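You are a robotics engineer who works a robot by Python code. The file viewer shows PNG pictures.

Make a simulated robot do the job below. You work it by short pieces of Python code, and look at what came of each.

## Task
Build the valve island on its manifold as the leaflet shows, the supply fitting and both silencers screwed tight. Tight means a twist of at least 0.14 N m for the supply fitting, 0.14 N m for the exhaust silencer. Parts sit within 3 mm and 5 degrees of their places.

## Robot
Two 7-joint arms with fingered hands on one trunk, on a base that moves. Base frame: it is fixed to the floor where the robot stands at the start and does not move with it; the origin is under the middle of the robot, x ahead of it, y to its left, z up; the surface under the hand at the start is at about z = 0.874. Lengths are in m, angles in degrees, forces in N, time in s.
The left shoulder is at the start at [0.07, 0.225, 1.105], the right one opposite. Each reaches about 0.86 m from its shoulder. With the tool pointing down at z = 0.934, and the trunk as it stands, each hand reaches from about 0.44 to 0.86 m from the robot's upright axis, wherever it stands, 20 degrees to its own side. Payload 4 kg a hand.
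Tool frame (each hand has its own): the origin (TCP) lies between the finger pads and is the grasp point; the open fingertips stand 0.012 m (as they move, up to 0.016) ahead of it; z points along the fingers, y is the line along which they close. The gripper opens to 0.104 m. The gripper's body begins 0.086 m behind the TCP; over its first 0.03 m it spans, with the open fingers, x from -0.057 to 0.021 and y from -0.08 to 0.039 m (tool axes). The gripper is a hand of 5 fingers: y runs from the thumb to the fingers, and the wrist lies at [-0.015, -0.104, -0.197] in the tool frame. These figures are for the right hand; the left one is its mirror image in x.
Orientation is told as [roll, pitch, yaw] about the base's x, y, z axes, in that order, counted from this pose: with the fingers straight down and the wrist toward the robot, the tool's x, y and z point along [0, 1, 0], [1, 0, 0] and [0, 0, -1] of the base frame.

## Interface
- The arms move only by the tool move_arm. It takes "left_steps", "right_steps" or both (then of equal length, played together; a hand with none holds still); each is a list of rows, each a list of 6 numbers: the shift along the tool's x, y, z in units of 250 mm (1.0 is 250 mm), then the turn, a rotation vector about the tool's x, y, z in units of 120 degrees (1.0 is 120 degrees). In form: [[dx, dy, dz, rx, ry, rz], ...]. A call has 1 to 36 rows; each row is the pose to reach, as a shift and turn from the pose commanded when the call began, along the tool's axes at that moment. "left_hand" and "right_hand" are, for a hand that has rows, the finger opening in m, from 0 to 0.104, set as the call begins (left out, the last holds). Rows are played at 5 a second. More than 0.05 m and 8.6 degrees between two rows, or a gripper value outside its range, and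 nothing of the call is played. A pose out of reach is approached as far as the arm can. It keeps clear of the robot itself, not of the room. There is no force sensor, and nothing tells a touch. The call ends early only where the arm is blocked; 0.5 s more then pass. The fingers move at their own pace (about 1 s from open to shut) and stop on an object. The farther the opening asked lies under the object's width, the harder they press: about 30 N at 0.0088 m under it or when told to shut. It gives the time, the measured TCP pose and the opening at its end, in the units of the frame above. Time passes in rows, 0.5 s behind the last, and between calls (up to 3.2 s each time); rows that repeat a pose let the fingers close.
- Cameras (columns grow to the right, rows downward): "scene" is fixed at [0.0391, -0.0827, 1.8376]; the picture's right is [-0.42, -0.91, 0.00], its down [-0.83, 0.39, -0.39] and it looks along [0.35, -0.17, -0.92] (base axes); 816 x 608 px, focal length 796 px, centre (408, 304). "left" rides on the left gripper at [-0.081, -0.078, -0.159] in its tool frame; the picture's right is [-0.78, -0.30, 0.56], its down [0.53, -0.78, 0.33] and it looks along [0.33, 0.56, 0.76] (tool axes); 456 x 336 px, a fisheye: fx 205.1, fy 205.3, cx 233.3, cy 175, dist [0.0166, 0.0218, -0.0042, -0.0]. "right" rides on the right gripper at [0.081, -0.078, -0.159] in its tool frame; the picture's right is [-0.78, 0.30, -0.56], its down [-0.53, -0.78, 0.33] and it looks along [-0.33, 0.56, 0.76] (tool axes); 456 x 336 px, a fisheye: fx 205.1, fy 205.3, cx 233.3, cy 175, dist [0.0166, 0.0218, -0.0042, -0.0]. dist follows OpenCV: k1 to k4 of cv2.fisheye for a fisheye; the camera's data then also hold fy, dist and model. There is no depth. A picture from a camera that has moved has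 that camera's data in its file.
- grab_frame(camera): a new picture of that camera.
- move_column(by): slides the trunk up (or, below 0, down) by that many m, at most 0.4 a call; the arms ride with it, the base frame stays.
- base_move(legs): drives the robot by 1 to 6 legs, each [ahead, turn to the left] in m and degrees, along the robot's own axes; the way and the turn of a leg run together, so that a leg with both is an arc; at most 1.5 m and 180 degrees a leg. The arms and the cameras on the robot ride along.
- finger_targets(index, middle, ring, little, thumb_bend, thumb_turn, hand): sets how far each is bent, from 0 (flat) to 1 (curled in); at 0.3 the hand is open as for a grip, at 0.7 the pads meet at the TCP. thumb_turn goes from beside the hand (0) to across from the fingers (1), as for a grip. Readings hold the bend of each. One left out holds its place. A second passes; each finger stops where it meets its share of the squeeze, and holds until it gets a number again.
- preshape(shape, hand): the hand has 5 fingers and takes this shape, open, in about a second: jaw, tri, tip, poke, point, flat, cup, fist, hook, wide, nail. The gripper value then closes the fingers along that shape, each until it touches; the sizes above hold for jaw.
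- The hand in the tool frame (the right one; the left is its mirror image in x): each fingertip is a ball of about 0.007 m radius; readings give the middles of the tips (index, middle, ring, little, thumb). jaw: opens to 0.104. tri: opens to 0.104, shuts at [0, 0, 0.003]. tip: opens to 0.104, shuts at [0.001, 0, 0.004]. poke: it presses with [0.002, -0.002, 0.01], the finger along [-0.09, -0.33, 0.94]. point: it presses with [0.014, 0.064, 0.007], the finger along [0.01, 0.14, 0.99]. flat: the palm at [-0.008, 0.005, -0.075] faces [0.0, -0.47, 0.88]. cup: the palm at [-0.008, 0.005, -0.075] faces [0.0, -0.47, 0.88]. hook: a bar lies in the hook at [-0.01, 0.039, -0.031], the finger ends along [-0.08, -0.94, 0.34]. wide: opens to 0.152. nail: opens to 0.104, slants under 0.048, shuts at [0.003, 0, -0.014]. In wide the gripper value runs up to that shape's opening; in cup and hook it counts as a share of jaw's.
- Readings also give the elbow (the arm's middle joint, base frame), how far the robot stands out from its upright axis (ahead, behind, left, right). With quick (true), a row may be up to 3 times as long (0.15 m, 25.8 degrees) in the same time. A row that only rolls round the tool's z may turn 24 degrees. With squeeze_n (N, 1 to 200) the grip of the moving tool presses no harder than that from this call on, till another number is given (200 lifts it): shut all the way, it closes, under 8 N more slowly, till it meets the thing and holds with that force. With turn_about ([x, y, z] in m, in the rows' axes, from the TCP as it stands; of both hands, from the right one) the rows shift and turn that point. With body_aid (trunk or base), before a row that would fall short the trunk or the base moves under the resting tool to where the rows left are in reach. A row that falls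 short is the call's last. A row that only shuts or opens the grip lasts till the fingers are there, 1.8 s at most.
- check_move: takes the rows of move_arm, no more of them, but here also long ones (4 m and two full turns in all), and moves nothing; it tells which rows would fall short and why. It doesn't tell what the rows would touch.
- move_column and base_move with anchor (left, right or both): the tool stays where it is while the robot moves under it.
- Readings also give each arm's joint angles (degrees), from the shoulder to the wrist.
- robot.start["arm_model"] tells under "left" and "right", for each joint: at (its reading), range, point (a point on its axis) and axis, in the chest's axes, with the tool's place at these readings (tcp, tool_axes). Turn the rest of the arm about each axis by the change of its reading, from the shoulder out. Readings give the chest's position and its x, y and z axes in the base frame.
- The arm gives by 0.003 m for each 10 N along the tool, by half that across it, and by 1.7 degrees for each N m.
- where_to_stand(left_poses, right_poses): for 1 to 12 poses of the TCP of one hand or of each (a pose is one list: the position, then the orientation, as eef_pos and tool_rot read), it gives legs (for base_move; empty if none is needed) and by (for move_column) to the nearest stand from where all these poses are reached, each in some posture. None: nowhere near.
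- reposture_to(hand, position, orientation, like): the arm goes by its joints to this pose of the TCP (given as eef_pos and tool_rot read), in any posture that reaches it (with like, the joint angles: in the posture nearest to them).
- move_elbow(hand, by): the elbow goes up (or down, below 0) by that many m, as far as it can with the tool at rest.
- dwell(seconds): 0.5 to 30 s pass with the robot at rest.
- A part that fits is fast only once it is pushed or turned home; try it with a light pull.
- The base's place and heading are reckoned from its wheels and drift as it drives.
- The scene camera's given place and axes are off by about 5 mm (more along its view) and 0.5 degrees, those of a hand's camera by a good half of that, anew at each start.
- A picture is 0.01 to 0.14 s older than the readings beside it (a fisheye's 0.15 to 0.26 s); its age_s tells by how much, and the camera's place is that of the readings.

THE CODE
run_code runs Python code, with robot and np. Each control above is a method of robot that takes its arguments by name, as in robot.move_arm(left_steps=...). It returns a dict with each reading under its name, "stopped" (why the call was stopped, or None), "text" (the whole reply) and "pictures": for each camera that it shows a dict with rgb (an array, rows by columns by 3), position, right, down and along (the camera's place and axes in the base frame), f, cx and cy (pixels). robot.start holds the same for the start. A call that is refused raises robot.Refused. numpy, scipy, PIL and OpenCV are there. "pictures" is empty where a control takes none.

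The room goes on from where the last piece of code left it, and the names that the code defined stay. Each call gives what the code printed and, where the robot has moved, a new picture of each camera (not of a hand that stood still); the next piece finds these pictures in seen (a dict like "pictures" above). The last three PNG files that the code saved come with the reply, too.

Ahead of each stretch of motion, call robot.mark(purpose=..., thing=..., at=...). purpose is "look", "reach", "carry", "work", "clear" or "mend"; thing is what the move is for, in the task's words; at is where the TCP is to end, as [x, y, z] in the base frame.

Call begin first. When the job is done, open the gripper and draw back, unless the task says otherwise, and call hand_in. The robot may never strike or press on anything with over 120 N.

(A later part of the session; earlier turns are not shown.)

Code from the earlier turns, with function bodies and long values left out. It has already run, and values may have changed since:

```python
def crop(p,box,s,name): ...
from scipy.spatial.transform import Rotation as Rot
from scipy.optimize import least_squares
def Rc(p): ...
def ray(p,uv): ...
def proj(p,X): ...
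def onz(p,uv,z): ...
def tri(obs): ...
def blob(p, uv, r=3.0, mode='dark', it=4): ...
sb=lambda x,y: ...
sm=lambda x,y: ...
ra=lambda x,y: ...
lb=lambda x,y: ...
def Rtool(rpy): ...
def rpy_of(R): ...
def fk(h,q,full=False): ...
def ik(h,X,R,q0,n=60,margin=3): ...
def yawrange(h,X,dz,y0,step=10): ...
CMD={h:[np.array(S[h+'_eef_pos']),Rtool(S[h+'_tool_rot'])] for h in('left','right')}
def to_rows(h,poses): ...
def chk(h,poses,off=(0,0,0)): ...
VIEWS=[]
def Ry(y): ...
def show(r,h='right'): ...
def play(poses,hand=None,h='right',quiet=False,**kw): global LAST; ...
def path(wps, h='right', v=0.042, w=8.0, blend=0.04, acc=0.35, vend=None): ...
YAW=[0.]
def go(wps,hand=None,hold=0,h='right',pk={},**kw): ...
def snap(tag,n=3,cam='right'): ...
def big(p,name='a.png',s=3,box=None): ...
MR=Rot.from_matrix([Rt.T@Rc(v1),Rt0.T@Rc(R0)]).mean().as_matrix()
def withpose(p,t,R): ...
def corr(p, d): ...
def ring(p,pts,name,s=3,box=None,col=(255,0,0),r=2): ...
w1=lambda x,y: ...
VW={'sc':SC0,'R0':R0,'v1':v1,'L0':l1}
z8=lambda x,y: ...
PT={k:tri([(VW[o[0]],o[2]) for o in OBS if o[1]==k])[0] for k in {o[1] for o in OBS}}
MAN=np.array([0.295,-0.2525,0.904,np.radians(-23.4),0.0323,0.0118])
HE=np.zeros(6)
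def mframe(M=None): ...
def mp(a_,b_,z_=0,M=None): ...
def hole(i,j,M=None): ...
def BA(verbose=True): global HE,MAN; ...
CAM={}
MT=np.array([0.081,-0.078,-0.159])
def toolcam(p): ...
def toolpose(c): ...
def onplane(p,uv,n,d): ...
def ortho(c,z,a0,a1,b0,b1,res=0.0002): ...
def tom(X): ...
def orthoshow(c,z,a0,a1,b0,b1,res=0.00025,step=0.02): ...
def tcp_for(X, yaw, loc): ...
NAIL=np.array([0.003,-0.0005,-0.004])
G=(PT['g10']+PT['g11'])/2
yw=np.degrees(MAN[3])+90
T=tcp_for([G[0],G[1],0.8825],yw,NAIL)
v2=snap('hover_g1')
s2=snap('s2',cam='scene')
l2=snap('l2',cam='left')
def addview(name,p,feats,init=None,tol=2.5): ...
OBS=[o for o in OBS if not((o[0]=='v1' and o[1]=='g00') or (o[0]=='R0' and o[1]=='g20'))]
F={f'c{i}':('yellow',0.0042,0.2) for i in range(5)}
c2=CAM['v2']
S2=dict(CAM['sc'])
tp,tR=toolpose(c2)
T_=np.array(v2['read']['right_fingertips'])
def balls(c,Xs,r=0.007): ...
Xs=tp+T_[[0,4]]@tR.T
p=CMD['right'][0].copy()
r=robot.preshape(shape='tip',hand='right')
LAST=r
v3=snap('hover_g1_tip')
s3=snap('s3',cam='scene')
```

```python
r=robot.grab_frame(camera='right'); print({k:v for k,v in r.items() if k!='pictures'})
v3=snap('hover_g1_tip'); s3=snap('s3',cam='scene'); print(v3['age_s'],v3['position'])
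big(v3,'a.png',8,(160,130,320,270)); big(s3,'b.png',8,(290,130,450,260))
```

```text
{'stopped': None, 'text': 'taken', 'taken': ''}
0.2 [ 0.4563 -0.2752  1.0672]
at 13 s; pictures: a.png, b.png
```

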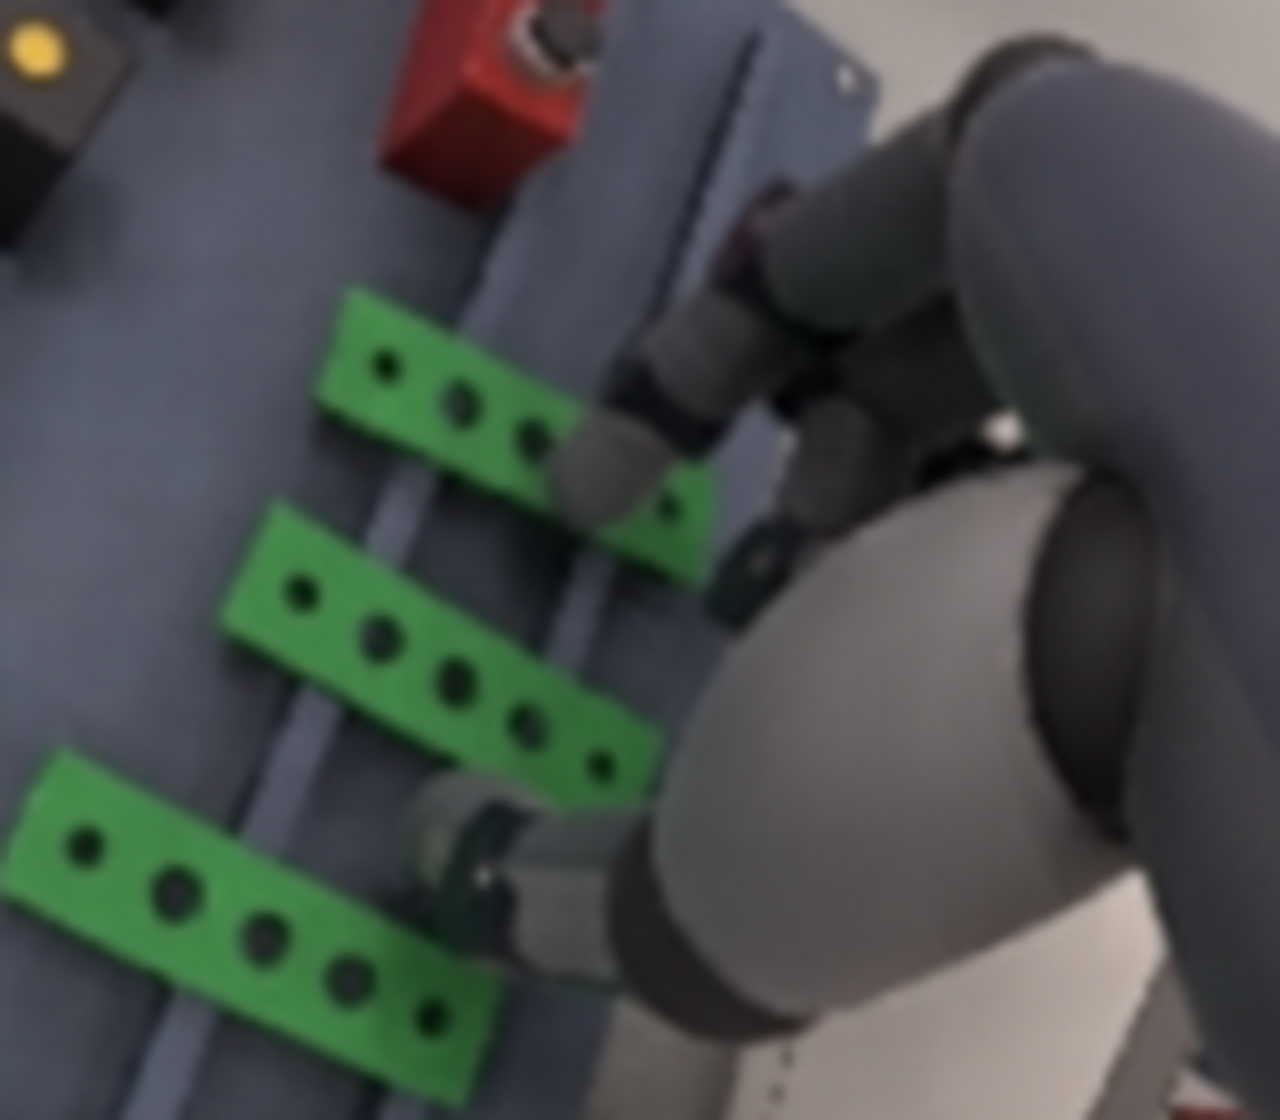

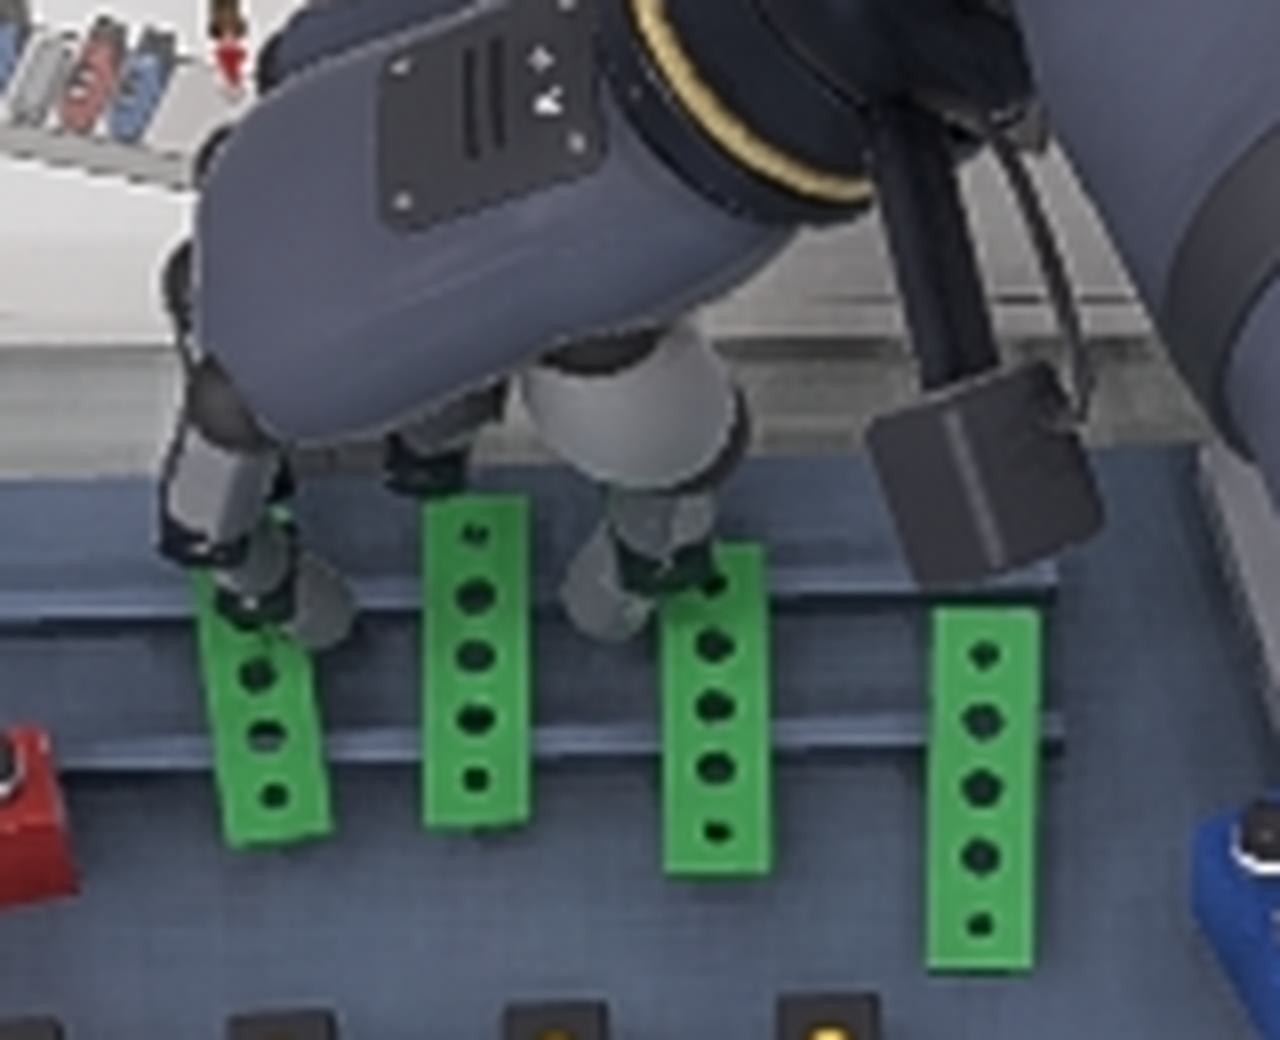

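```python
def nomtool(p):
    R=Rc(p)@MR.T; return p['position']-R@MT,R
for p in VIEWS:
    t,R=nomtool(p); Rcmd=p['cmd'][1]; print(p['tag'],'cam-cmd (tool)',Rcmd.T@(t-p['cmd'][0])*1000,np.degrees(Rot.from_matrix(Rcmd.T@R).as_rotvec()),'read-cmd',Rcmd.T@(p['read']['right_eef_pos']-p['cmd'][0])*1000 if p['read'] else None)
TIP=np.array([0.001,-0.0005,0.002])
G=(PT['g10']+PT['g11'])/2; yw=np.degrees(MAN[3])+90
T=tcp_for([G[0],G[1],0.8865],yw,TIP); print(T)
go([(T[0],T[1],0.902,yw)],hand=0.025,hold=4)
v4=snap('hover_g1_tip'); s4=snap('s4',cam='scene')
big(v4,'a.png',8,(160,130,320,270)); big(s4,'b.png',8,(290,130,450,260))
```

```text
start_up cam-cmd (tool) [-1.3958 -1.9332 -0.2306] [-0.0055 -0.0164 -0.0365] read-cmd None
way1 cam-cmd (tool) [ 0.8385 -1.2143  0.8116] [ 0.3093 -0.0762 -0.1399] read-cmd [-0.852  -0.3524  1.6   ]
hover_g1 cam-cmd (tool) [ 1.5343 -2.1305 -0.3438] [-0.0832 -0.0921 -0.18  ] read-cmd [-0.0289  0.53    0.8   ]
hover_g1_tip cam-cmd (tool) [ 1.2202 -1.4087 -0.3781] [ 0.0131 -0.1384 -0.0898] read-cmd [-0.6516 -1.1618 -0.8   ]
hover_g1_tip cam-cmd (tool) [ 1.2202 -1.4087 -0.3781] [ 0.0131 -0.1384 -0.0898] read-cmd [-0.6516 -1.1618 -0.8   ]
[ 0.5624 -0.2363  0.8885]
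t 13.7 pos [0.5628, -0.2368, 0.9018] rot [-0.1, 0.0, 66.6] gap 0.0233 stopped None
  cmd [ 0.5624 -0.2363  0.902 ] [ 0.    0.   66.58] tips [0.0002, 0.0198, 0.0041] [-0.0002, -0.0211, 0.0033] q [26.4, 21.6, -13.6, 64.8, 59.7, -73.2, -70.1]
at 14 s; pictures: scene, right, a.png, b.png
```

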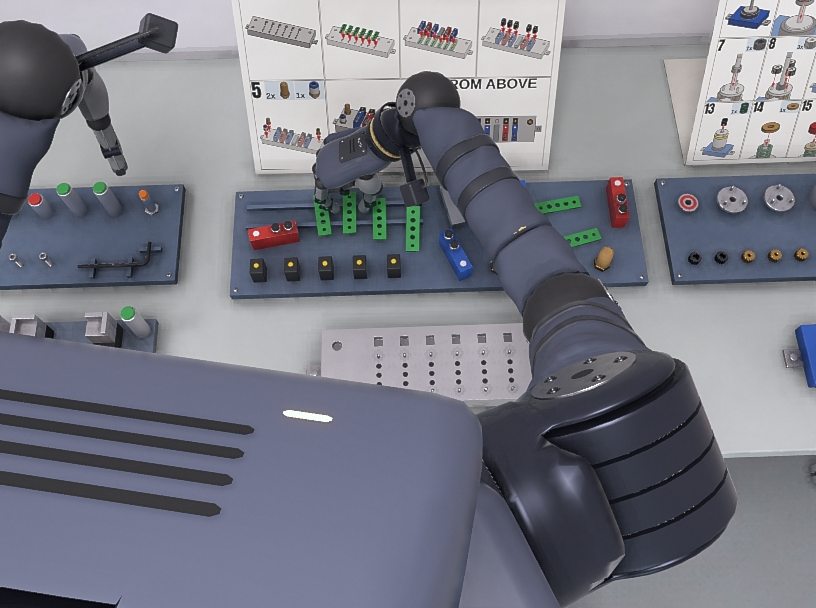

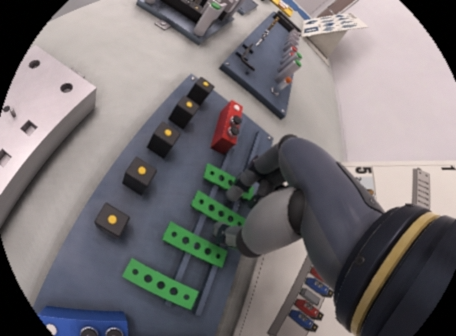

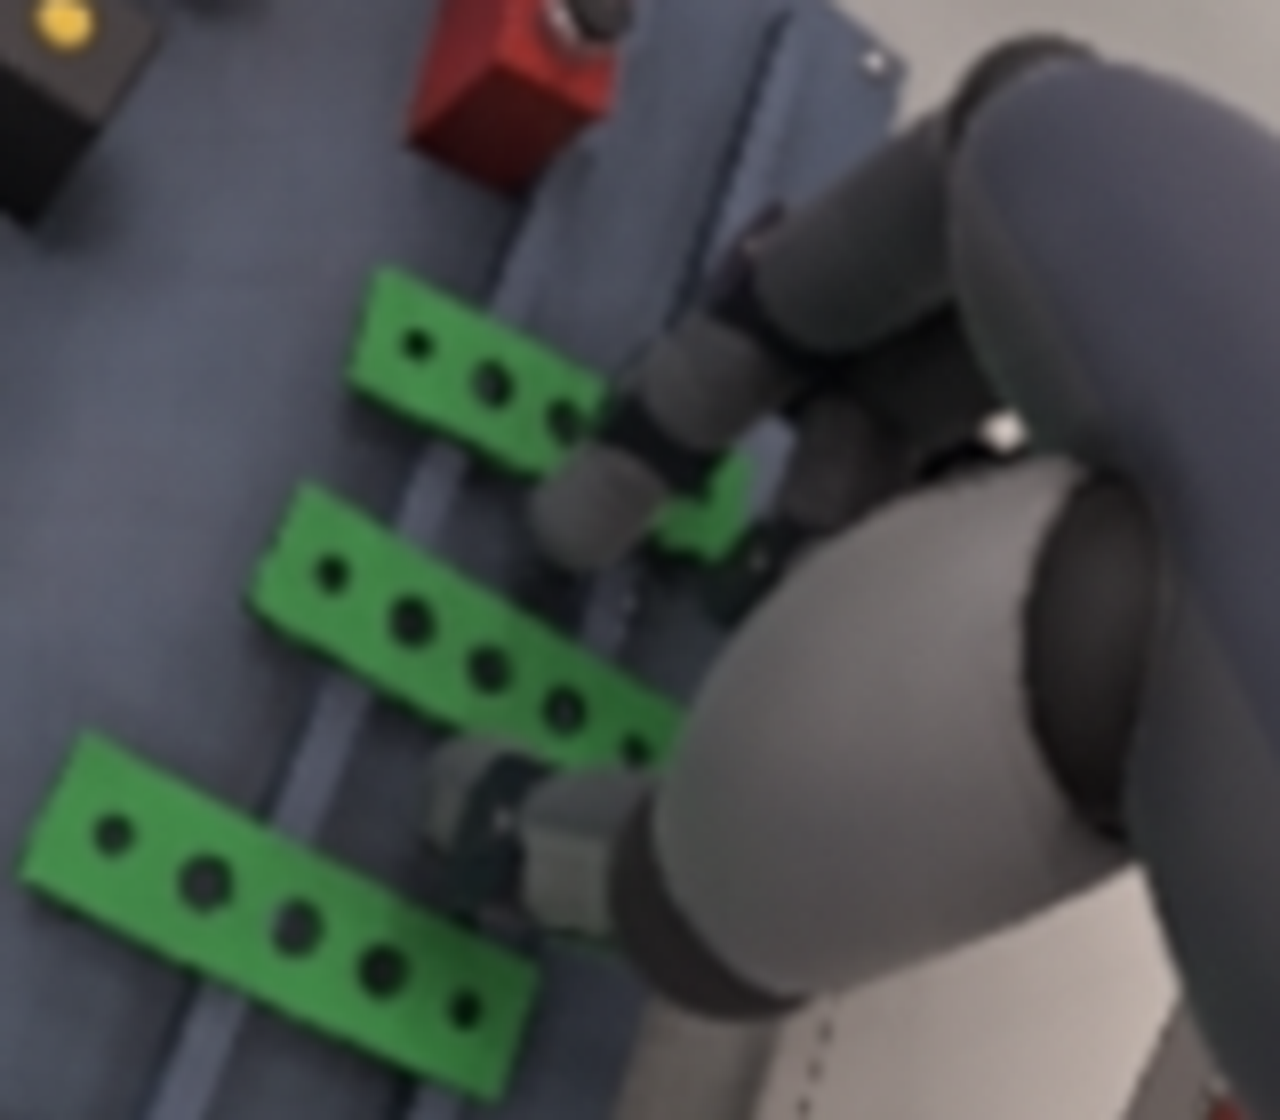

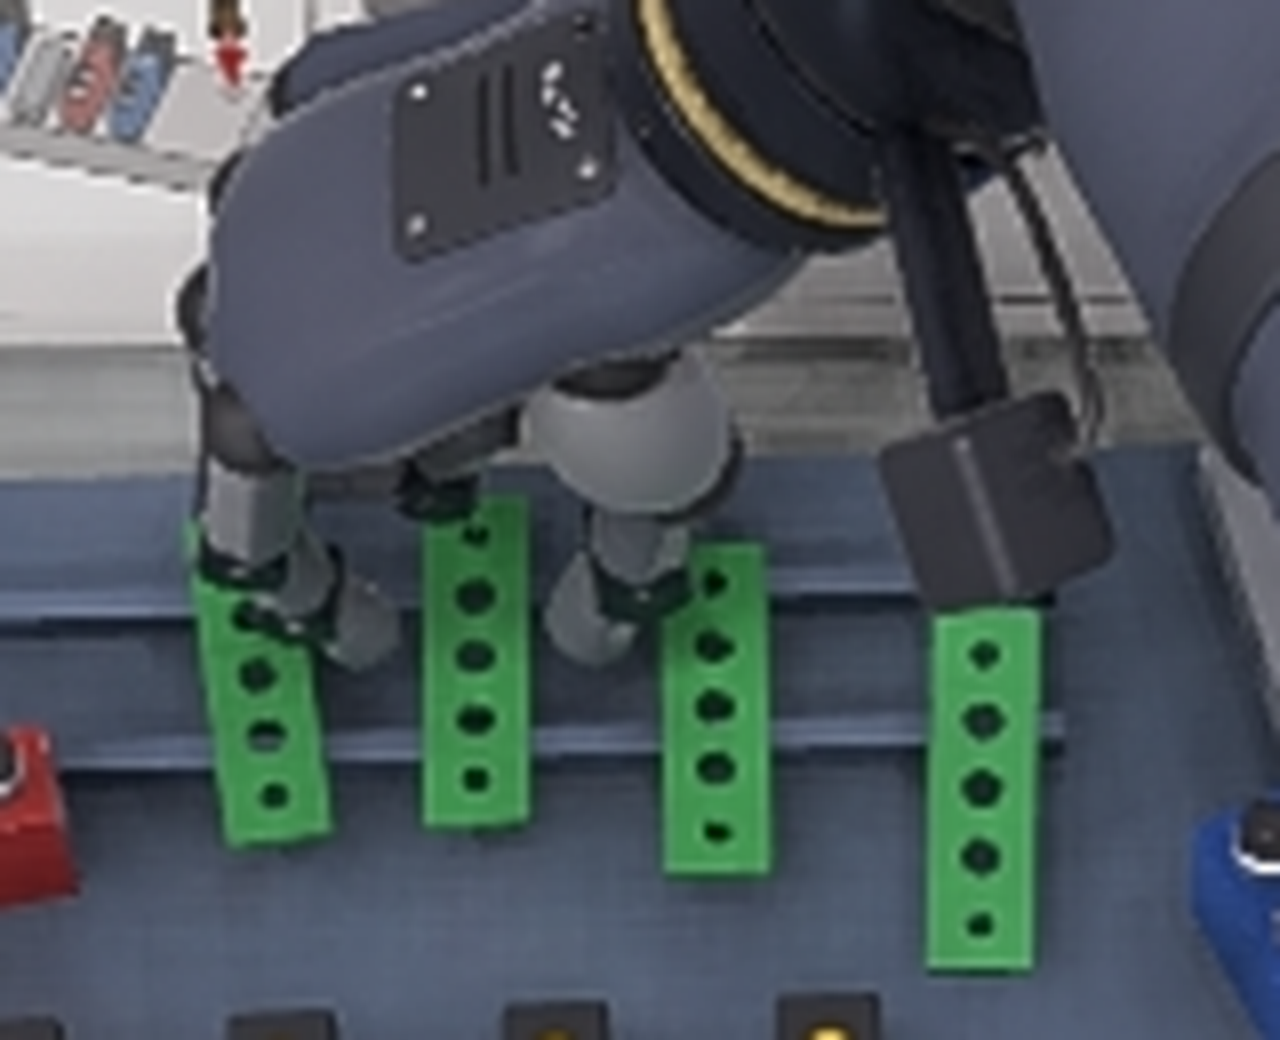

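```python
go([(T[0],T[1],0.8898,yw)],pk=dict(v=0.008))
va=snap('at_g1',1)
play([tuple(CMD['right'])]*1,hand=0.0,squeeze_n=8)
vb=snap('closed_g1',1)
robot.mark(purpose='carry',thing='gasket',at=list(map(float,hole(0,1)+[0,0,0.01])))
go([(T[0],T[1],0.915,yw)],pk=dict(v=0.01))
v5=snap('lift_g1'); s5=snap('s5',cam='scene')
big(vb,'c.png',8,(160,130,320,270));big(v5,'a.png',8,(160,130,320,270)); big(s5,'b.png',8,(290,130,450,260))
```

```text
t 15.0 pos [0.5634, -0.2362, 0.8895] rot [-0.1, -0.1, 66.6] gap 0.0233 stopped None
  cmd [ 0.5624 -0.2363  0.8898] [ 0.    0.   66.58] tips [0.0002, 0.0198, 0.0041] [-0.0002, -0.0211, 0.0033] q [26.7, 20.9, -13.7, 62.0, 59.8, -71.7, -72.1]
t 15.9 pos [0.5635, -0.2362, 0.8897] rot [-0.1, -0.1, 66.6] gap 0.0158 stopped None
  cmd [ 0.5624 -0.2363  0.8898] [ 0.    0.   66.58] tips [0.0014, 0.0143, 0.0039] [0.0, -0.0142, 0.0037] q [26.7, 20.9, -13.7, 62.0, 59.8, -71.8, -72.1]
t 17.3 pos [0.5631, -0.2368, 0.9152] rot [-0.1, 0.0, 66.6] gap 0.0124 stopped None
  cmd [ 0.5624 -0.2363  0.915 ] [ 0.    0.   66.58] tips [0.002, 0.0099, 0.0016] [-0.0005, -0.0096, 0.0016] q [26.4, 22.2, -13.5, 67.1, 59.7, -74.5, -68.3]
at 17 s; pictures: scene, right, c.png, a.png, b.png
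```

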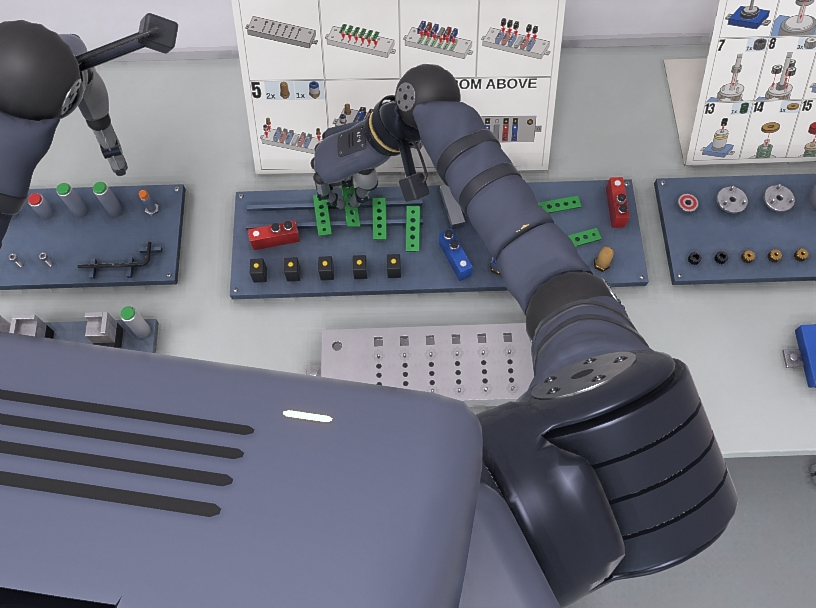

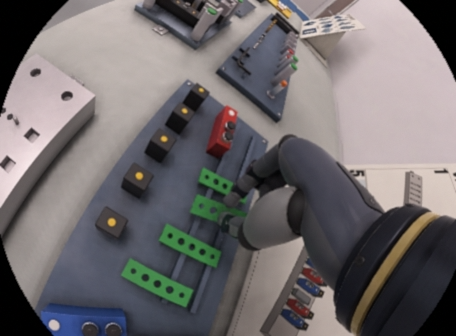

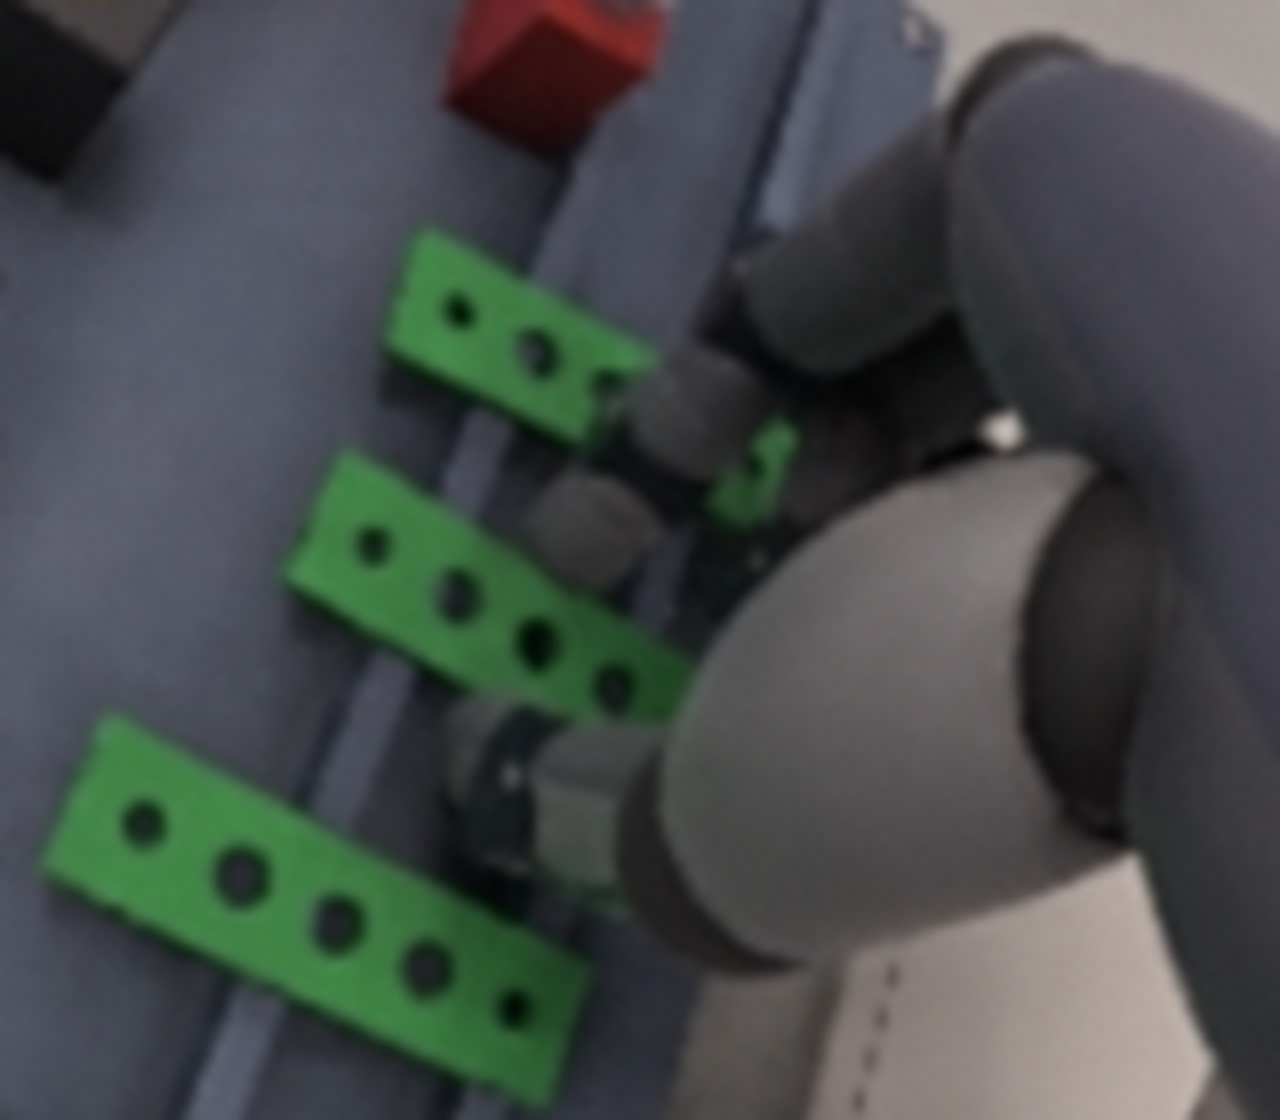

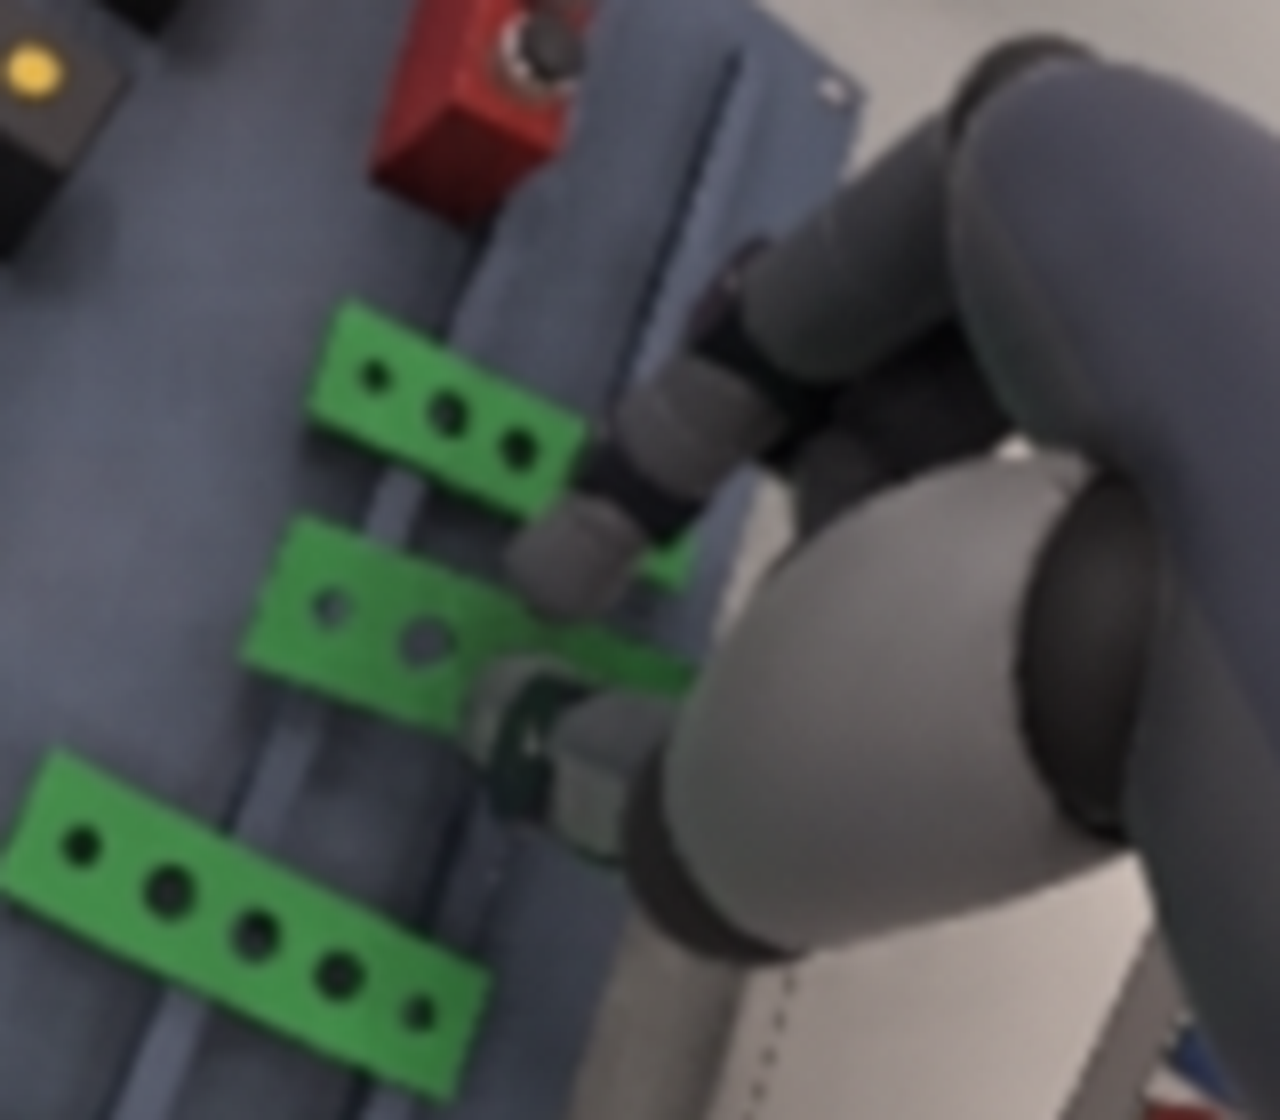

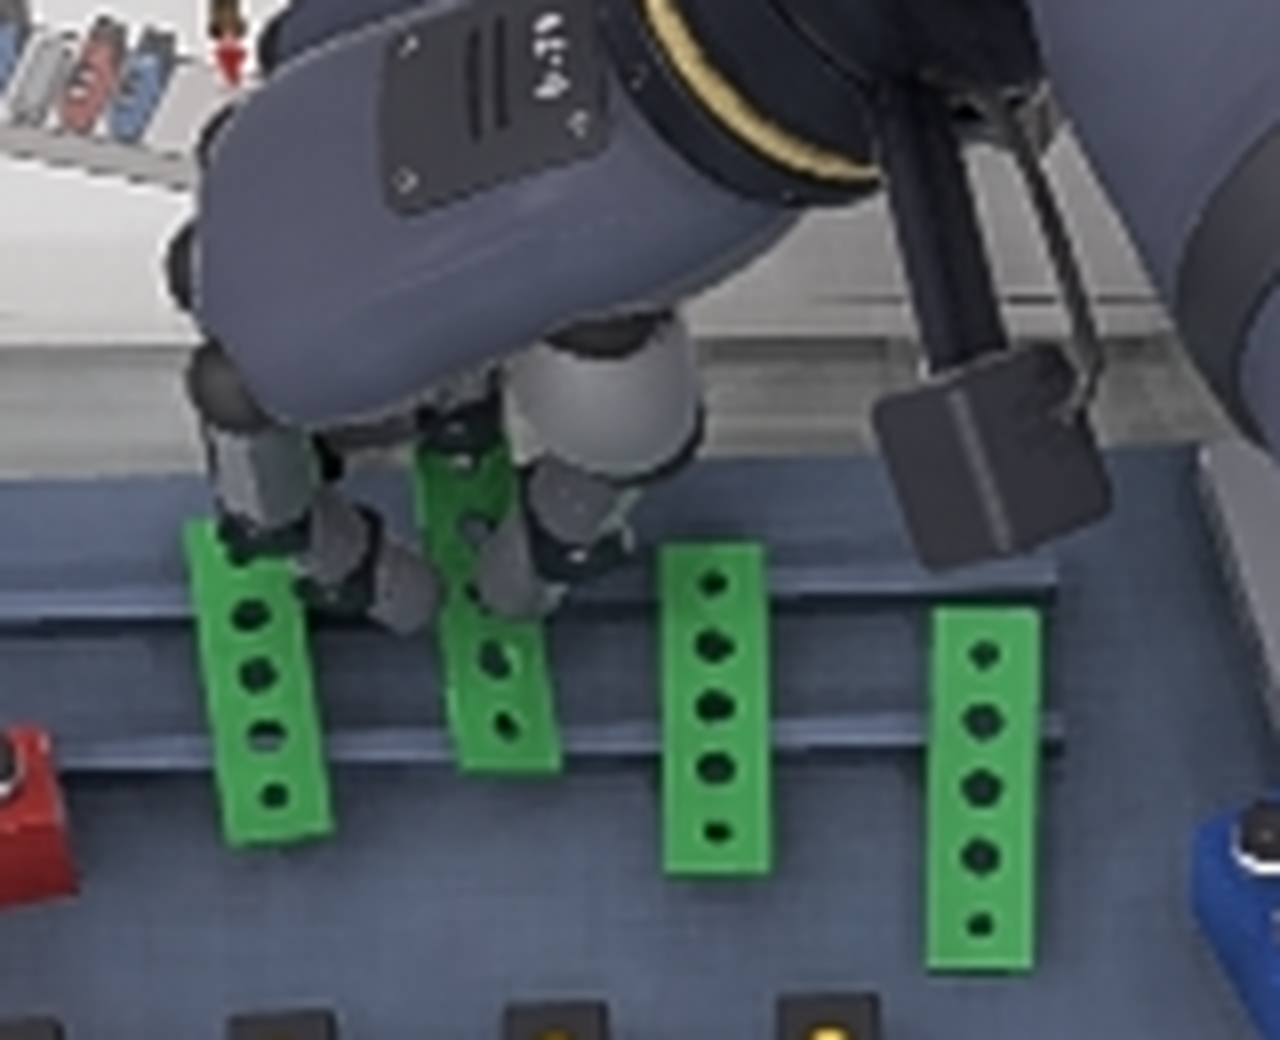

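```python
def detect(p,c,feats,tol=3):
    ob=[]
    for k,(mode,rad,sig) in feats.items():
        X=PT[k]; uv0=proj(c,X); r=rad*c['f']/np.linalg.norm(X-c['position'])+1.0
        if not(5<uv0[0]<p['rgb'].shape[1]-5 and 5<uv0[1]<p['rgb'].shape[0]-5): continue
        if np.hypot(uv0[0]-c['cx'],uv0[1]-c['cy'])>222 and c.get('model'): continue
        uv=blob(p,uv0,r,mode)
        if np.linalg.norm(uv-uv0)<tol: ob.append((k,uv,sig))
    return ob
def pnp(p,feats,tol=3.5,verbose=True):
    c0=corr(p,HE); c=c0
    for it in range(2):
        ob=detect(p,c,feats,tol if it==0 else 1.2)
        if not ob: print('no features'); return c0
        X=np.array([PT[o[0]] for o in ob]);U=np.array([o[1] for o in ob]);sg=np.array([o[2] for o in ob])[:,None]
        f=lambda d:np.r_[d[:3]/0.0008,d[3:]/np.radians(0.12),((proj(corr(c0,d),X)-U)/sg).ravel()]
        r=least_squares(f,np.zeros(6),x_scale=1e-3,loss='soft_l1',f_scale=1.5); c=corr(c0,r.x)
    e=proj(c,X)-U
    if verbose: print('pnp n',len(ob),'rms',np.sqrt((e**2).mean()).round(2),'d',r.x[:3]*1000,np.degrees(r.x[3:]))
    c['ob']=ob
    return c
FT={f'c{i}':('yellow',0.0042,0.2) for i in range(5)}
FT.update({k:('ngreen',0.0028,0.3) for k in('g01','g21','g31','g30')})
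c5=pnp(v5,FT,4.5)
def scam(s): 
    c=dict(CAM['sc']); c['rgb']=s['rgb']; return c
def fitpose(obs,t0,R0_,w=None):
    # obs: (camera, model point, uv)
    def f(x):
        R=Rot.from_rotvec(x[3:]).as_matrix()@R0_
        return np.concatenate([proj(c,t0+x[:3]+R@np.array(m))-uv for c,m,uv in obs])
    r=least_squares(f,np.zeros(6),x_scale=1e-2); print('fit res',r.fun.round(1))
    return t0+r.x[:3],Rot.from_rotvec(r.x[3:]).as_matrix()@R0_
def RM(): o,a,b=mframe(); return np.array([a,b,[0,0,1]]).T
hh=lambda x,y:np.array([160+x/8,130+y/8]); ss=lambda x,y:np.array([290+x/8,130+y/8]); S5=scam(s5)
obs=[(c5,(0,-.024,0),hh(331,607)),(c5,(0,-.012,0),hh(428,643)),(c5,(-.009,-.032,0),hh(300,515)),(c5,(.009,-.032,0),hh(241,657)),
(S5,(0,-.024,0),ss(507,725)),(S5,(0,-.012,0),ss(496,660)),(S5,(-.009,-.032,0),ss(462,765)),(S5,(.009,-.032,0),ss(562,768)),(S5,(0,.012,0),ss(478,533))]
t,R=fitpose(obs,G+[0,0,0.025],RM())
tp,tR=toolpose(c5)
print('in tool',tR.T@(t-tp)*1000,'rot about a,b,z',Rot.from_matrix(RM().T@R).as_euler('xyz',degrees=True),t)
print(LAST['right_fingertips'],LAST['right_bend'])
big(va,'a.png',8,(160,130,320,270))
```

```text
pnp n 9 rms 0.11 d [-0.6001  0.5222  0.3069] [-0.0817  0.0387  0.0568]
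fit res [ 0.6  0.2  0.   0.2  0.3 -0.5  0.3 -0.   0.1  0.2  0.2  0.2  0.4  0.5  0.2  0.5 -0.2 -0. ]
in tool [ 0.459  -3.1281  4.6945] rot about a,b,z [ 6.4969 24.9517 10.4002] [ 0.5591 -0.2393  0.9089]
[[0.002, 0.0099, 0.0016], [-0.0073, -0.0015, -0.0585], [-0.0252, -0.0041, -0.0643], [-0.0371, -0.0063, -0.0703], [-0.0005, -0.0096, 0.0016]] [0.7, 1.0, 1.0, 1.0, 0.67, 1.0]
at 17 s; pictures: a.png
```

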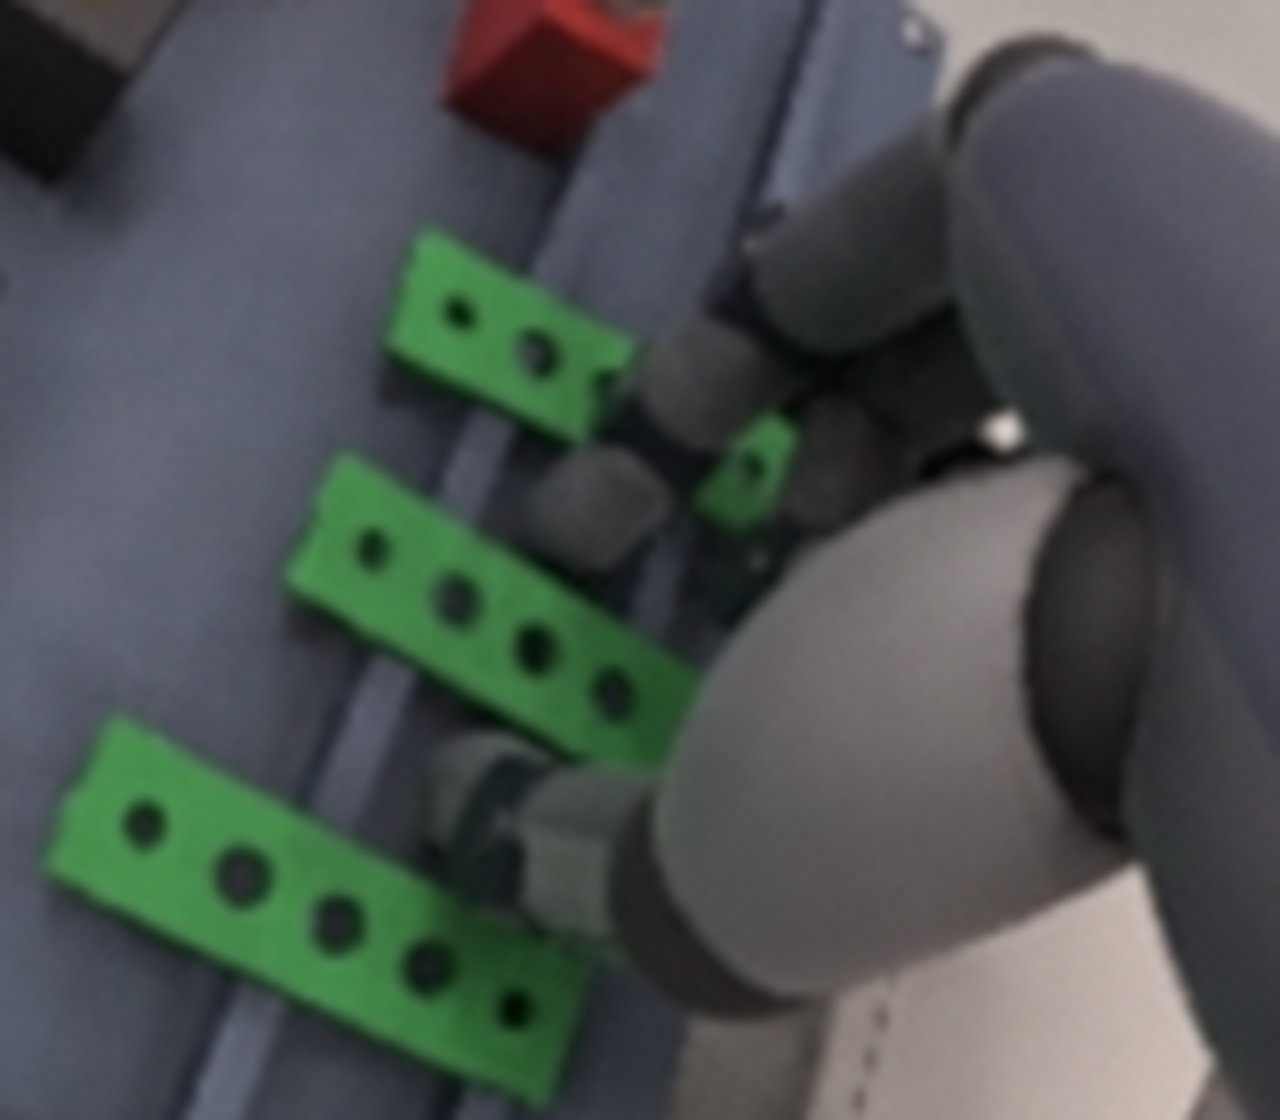

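```python
def R6(q): return Rot.from_rotvec([np.radians(q[4]),np.radians(q[5]),0]).as_matrix()@Ry(q[3])
def q6(p,R,near=None):
    z=R[:,2]; ax=np.cross([0,0,-1.],z); s=np.linalg.norm(ax); rv=ax/max(s,1e-12)*np.arctan2(s,-z[2])
    y=rpy_of(Rot.from_rotvec(-rv).as_matrix()@R)[2]; near=YAW[0] if near is None else near
    y+=360*np.round((near-y)/360)
    return np.r_[p,y,np.degrees(rv[:2])]
def path(wps,h='right',v=0.042,w=8.0,blend=0.04,acc=0.35,vend=None):
    W=np.array([q6(*CMD[h])]+[np.r_[x,np.zeros(6-len(x))] for x in wps],float)
    pts=[W[0]]
    for i in range(1,len(W)-1):
        a,b,c=W[i-1],W[i],W[i+1]
        la=max(np.linalg.norm((b-a)[:3]),1e-6);lc=max(np.linalg.norm((c-b)[:3]),1e-6)
        A=b+(a-b)*min(0.5,blend/la);C=b+(c-b)*min(0.5,blend/lc)
        for t in np.linspace(0,1,15): pts.append((1-t)**2*A+2*t*(1-t)*b+t*t*C)
    pts.append(W[-1]); pts=np.array(pts); d=np.diff(pts,axis=0)
    cost=np.maximum(np.linalg.norm(d[:,:3],axis=1)/v,np.linalg.norm(d[:,3:],axis=1)/w)+1e-9
    s=np.r_[0,np.cumsum(cost)]; L=s[-1]; n=1
    while True:
        k=np.arange(n); st=np.minimum(1,np.minimum((k+1)*acc,(n-k)*(vend or acc)))
        if st.sum()>=L: break
        n+=1
    ss_=np.cumsum(st)/st.sum()*L
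    return np.stack([np.interp(ss_,s,pts[:,j]) for j in range(6)],1)
def go(wps,hand=None,hold=0,h='right',pk={},**kw):
    Q=path(wps,h,**pk); Q=np.vstack([Q]+[Q[-1]]*hold); r=None
    for i in range(0,len(Q),36):
        r=play([(q[:3],R6(q)) for q in Q[i:i+36]],hand,h,**kw); YAW[0]=Q[min(i+35,len(Q)-1),3]
        if r['stopped']: break
    return r
def up(q,dz): q=np.array(q,float); q[2]+=dz; return q
def now(): return q6(*CMD['right'])
INH=(tR.T@(t-tp),tR.T@R)
def tool_for(X,Robj,inh):
    Rt=Robj@inh[1].T; return q6(X-Rt@inh[0],Rt)
Rres=RM()@Rot.from_euler('y',7,degrees=True).as_matrix()
qT=tool_for(hole(0,1)+[0,0,0.028],Rres,INH); print(qT)
print(robot.check_move(right_steps=to_rows('right',[(qT[:3],R6(qT))]))['text'])
q0=now()
go([up(q0,0.035),up(qT,0.035),qT],hold=1)
v6=snap('over0'); s6=snap('s6',cam='scene')
big(v6,'a.png',8,(160,130,320,290)); big(s6,'b.png',8,(320,290,480,410))
```

```text
[  0.3313  -0.1719   0.9249  58.0663 -14.2793  12.5665]
every row is in reach
right fingertips at the last pose, as now bent (base frame): [[0.334, -0.163, 0.92], [0.349, -0.164, 0.98], [0.364, -0.173, 0.987], [0.374, -0.179, 0.991], [0.326, -0.18, 0.926]]
t 19.7 pos [0.3308, -0.1711, 0.9248] rot [3.3, 18.6, 58.5] gap 0.0102 stopped None
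  cmd [ 0.3313 -0.1719  0.9249] [ 3.23 18.76 58.6 ] tips [0.0013, 0.0107, 0.0028] [0.0004, -0.0087, 0.0028] q [-4.6, 25.5, -20.5, 118.0, 33.7, -88.0, -26.5]
at 20 s; pictures: scene, right, a.png, b.png
```

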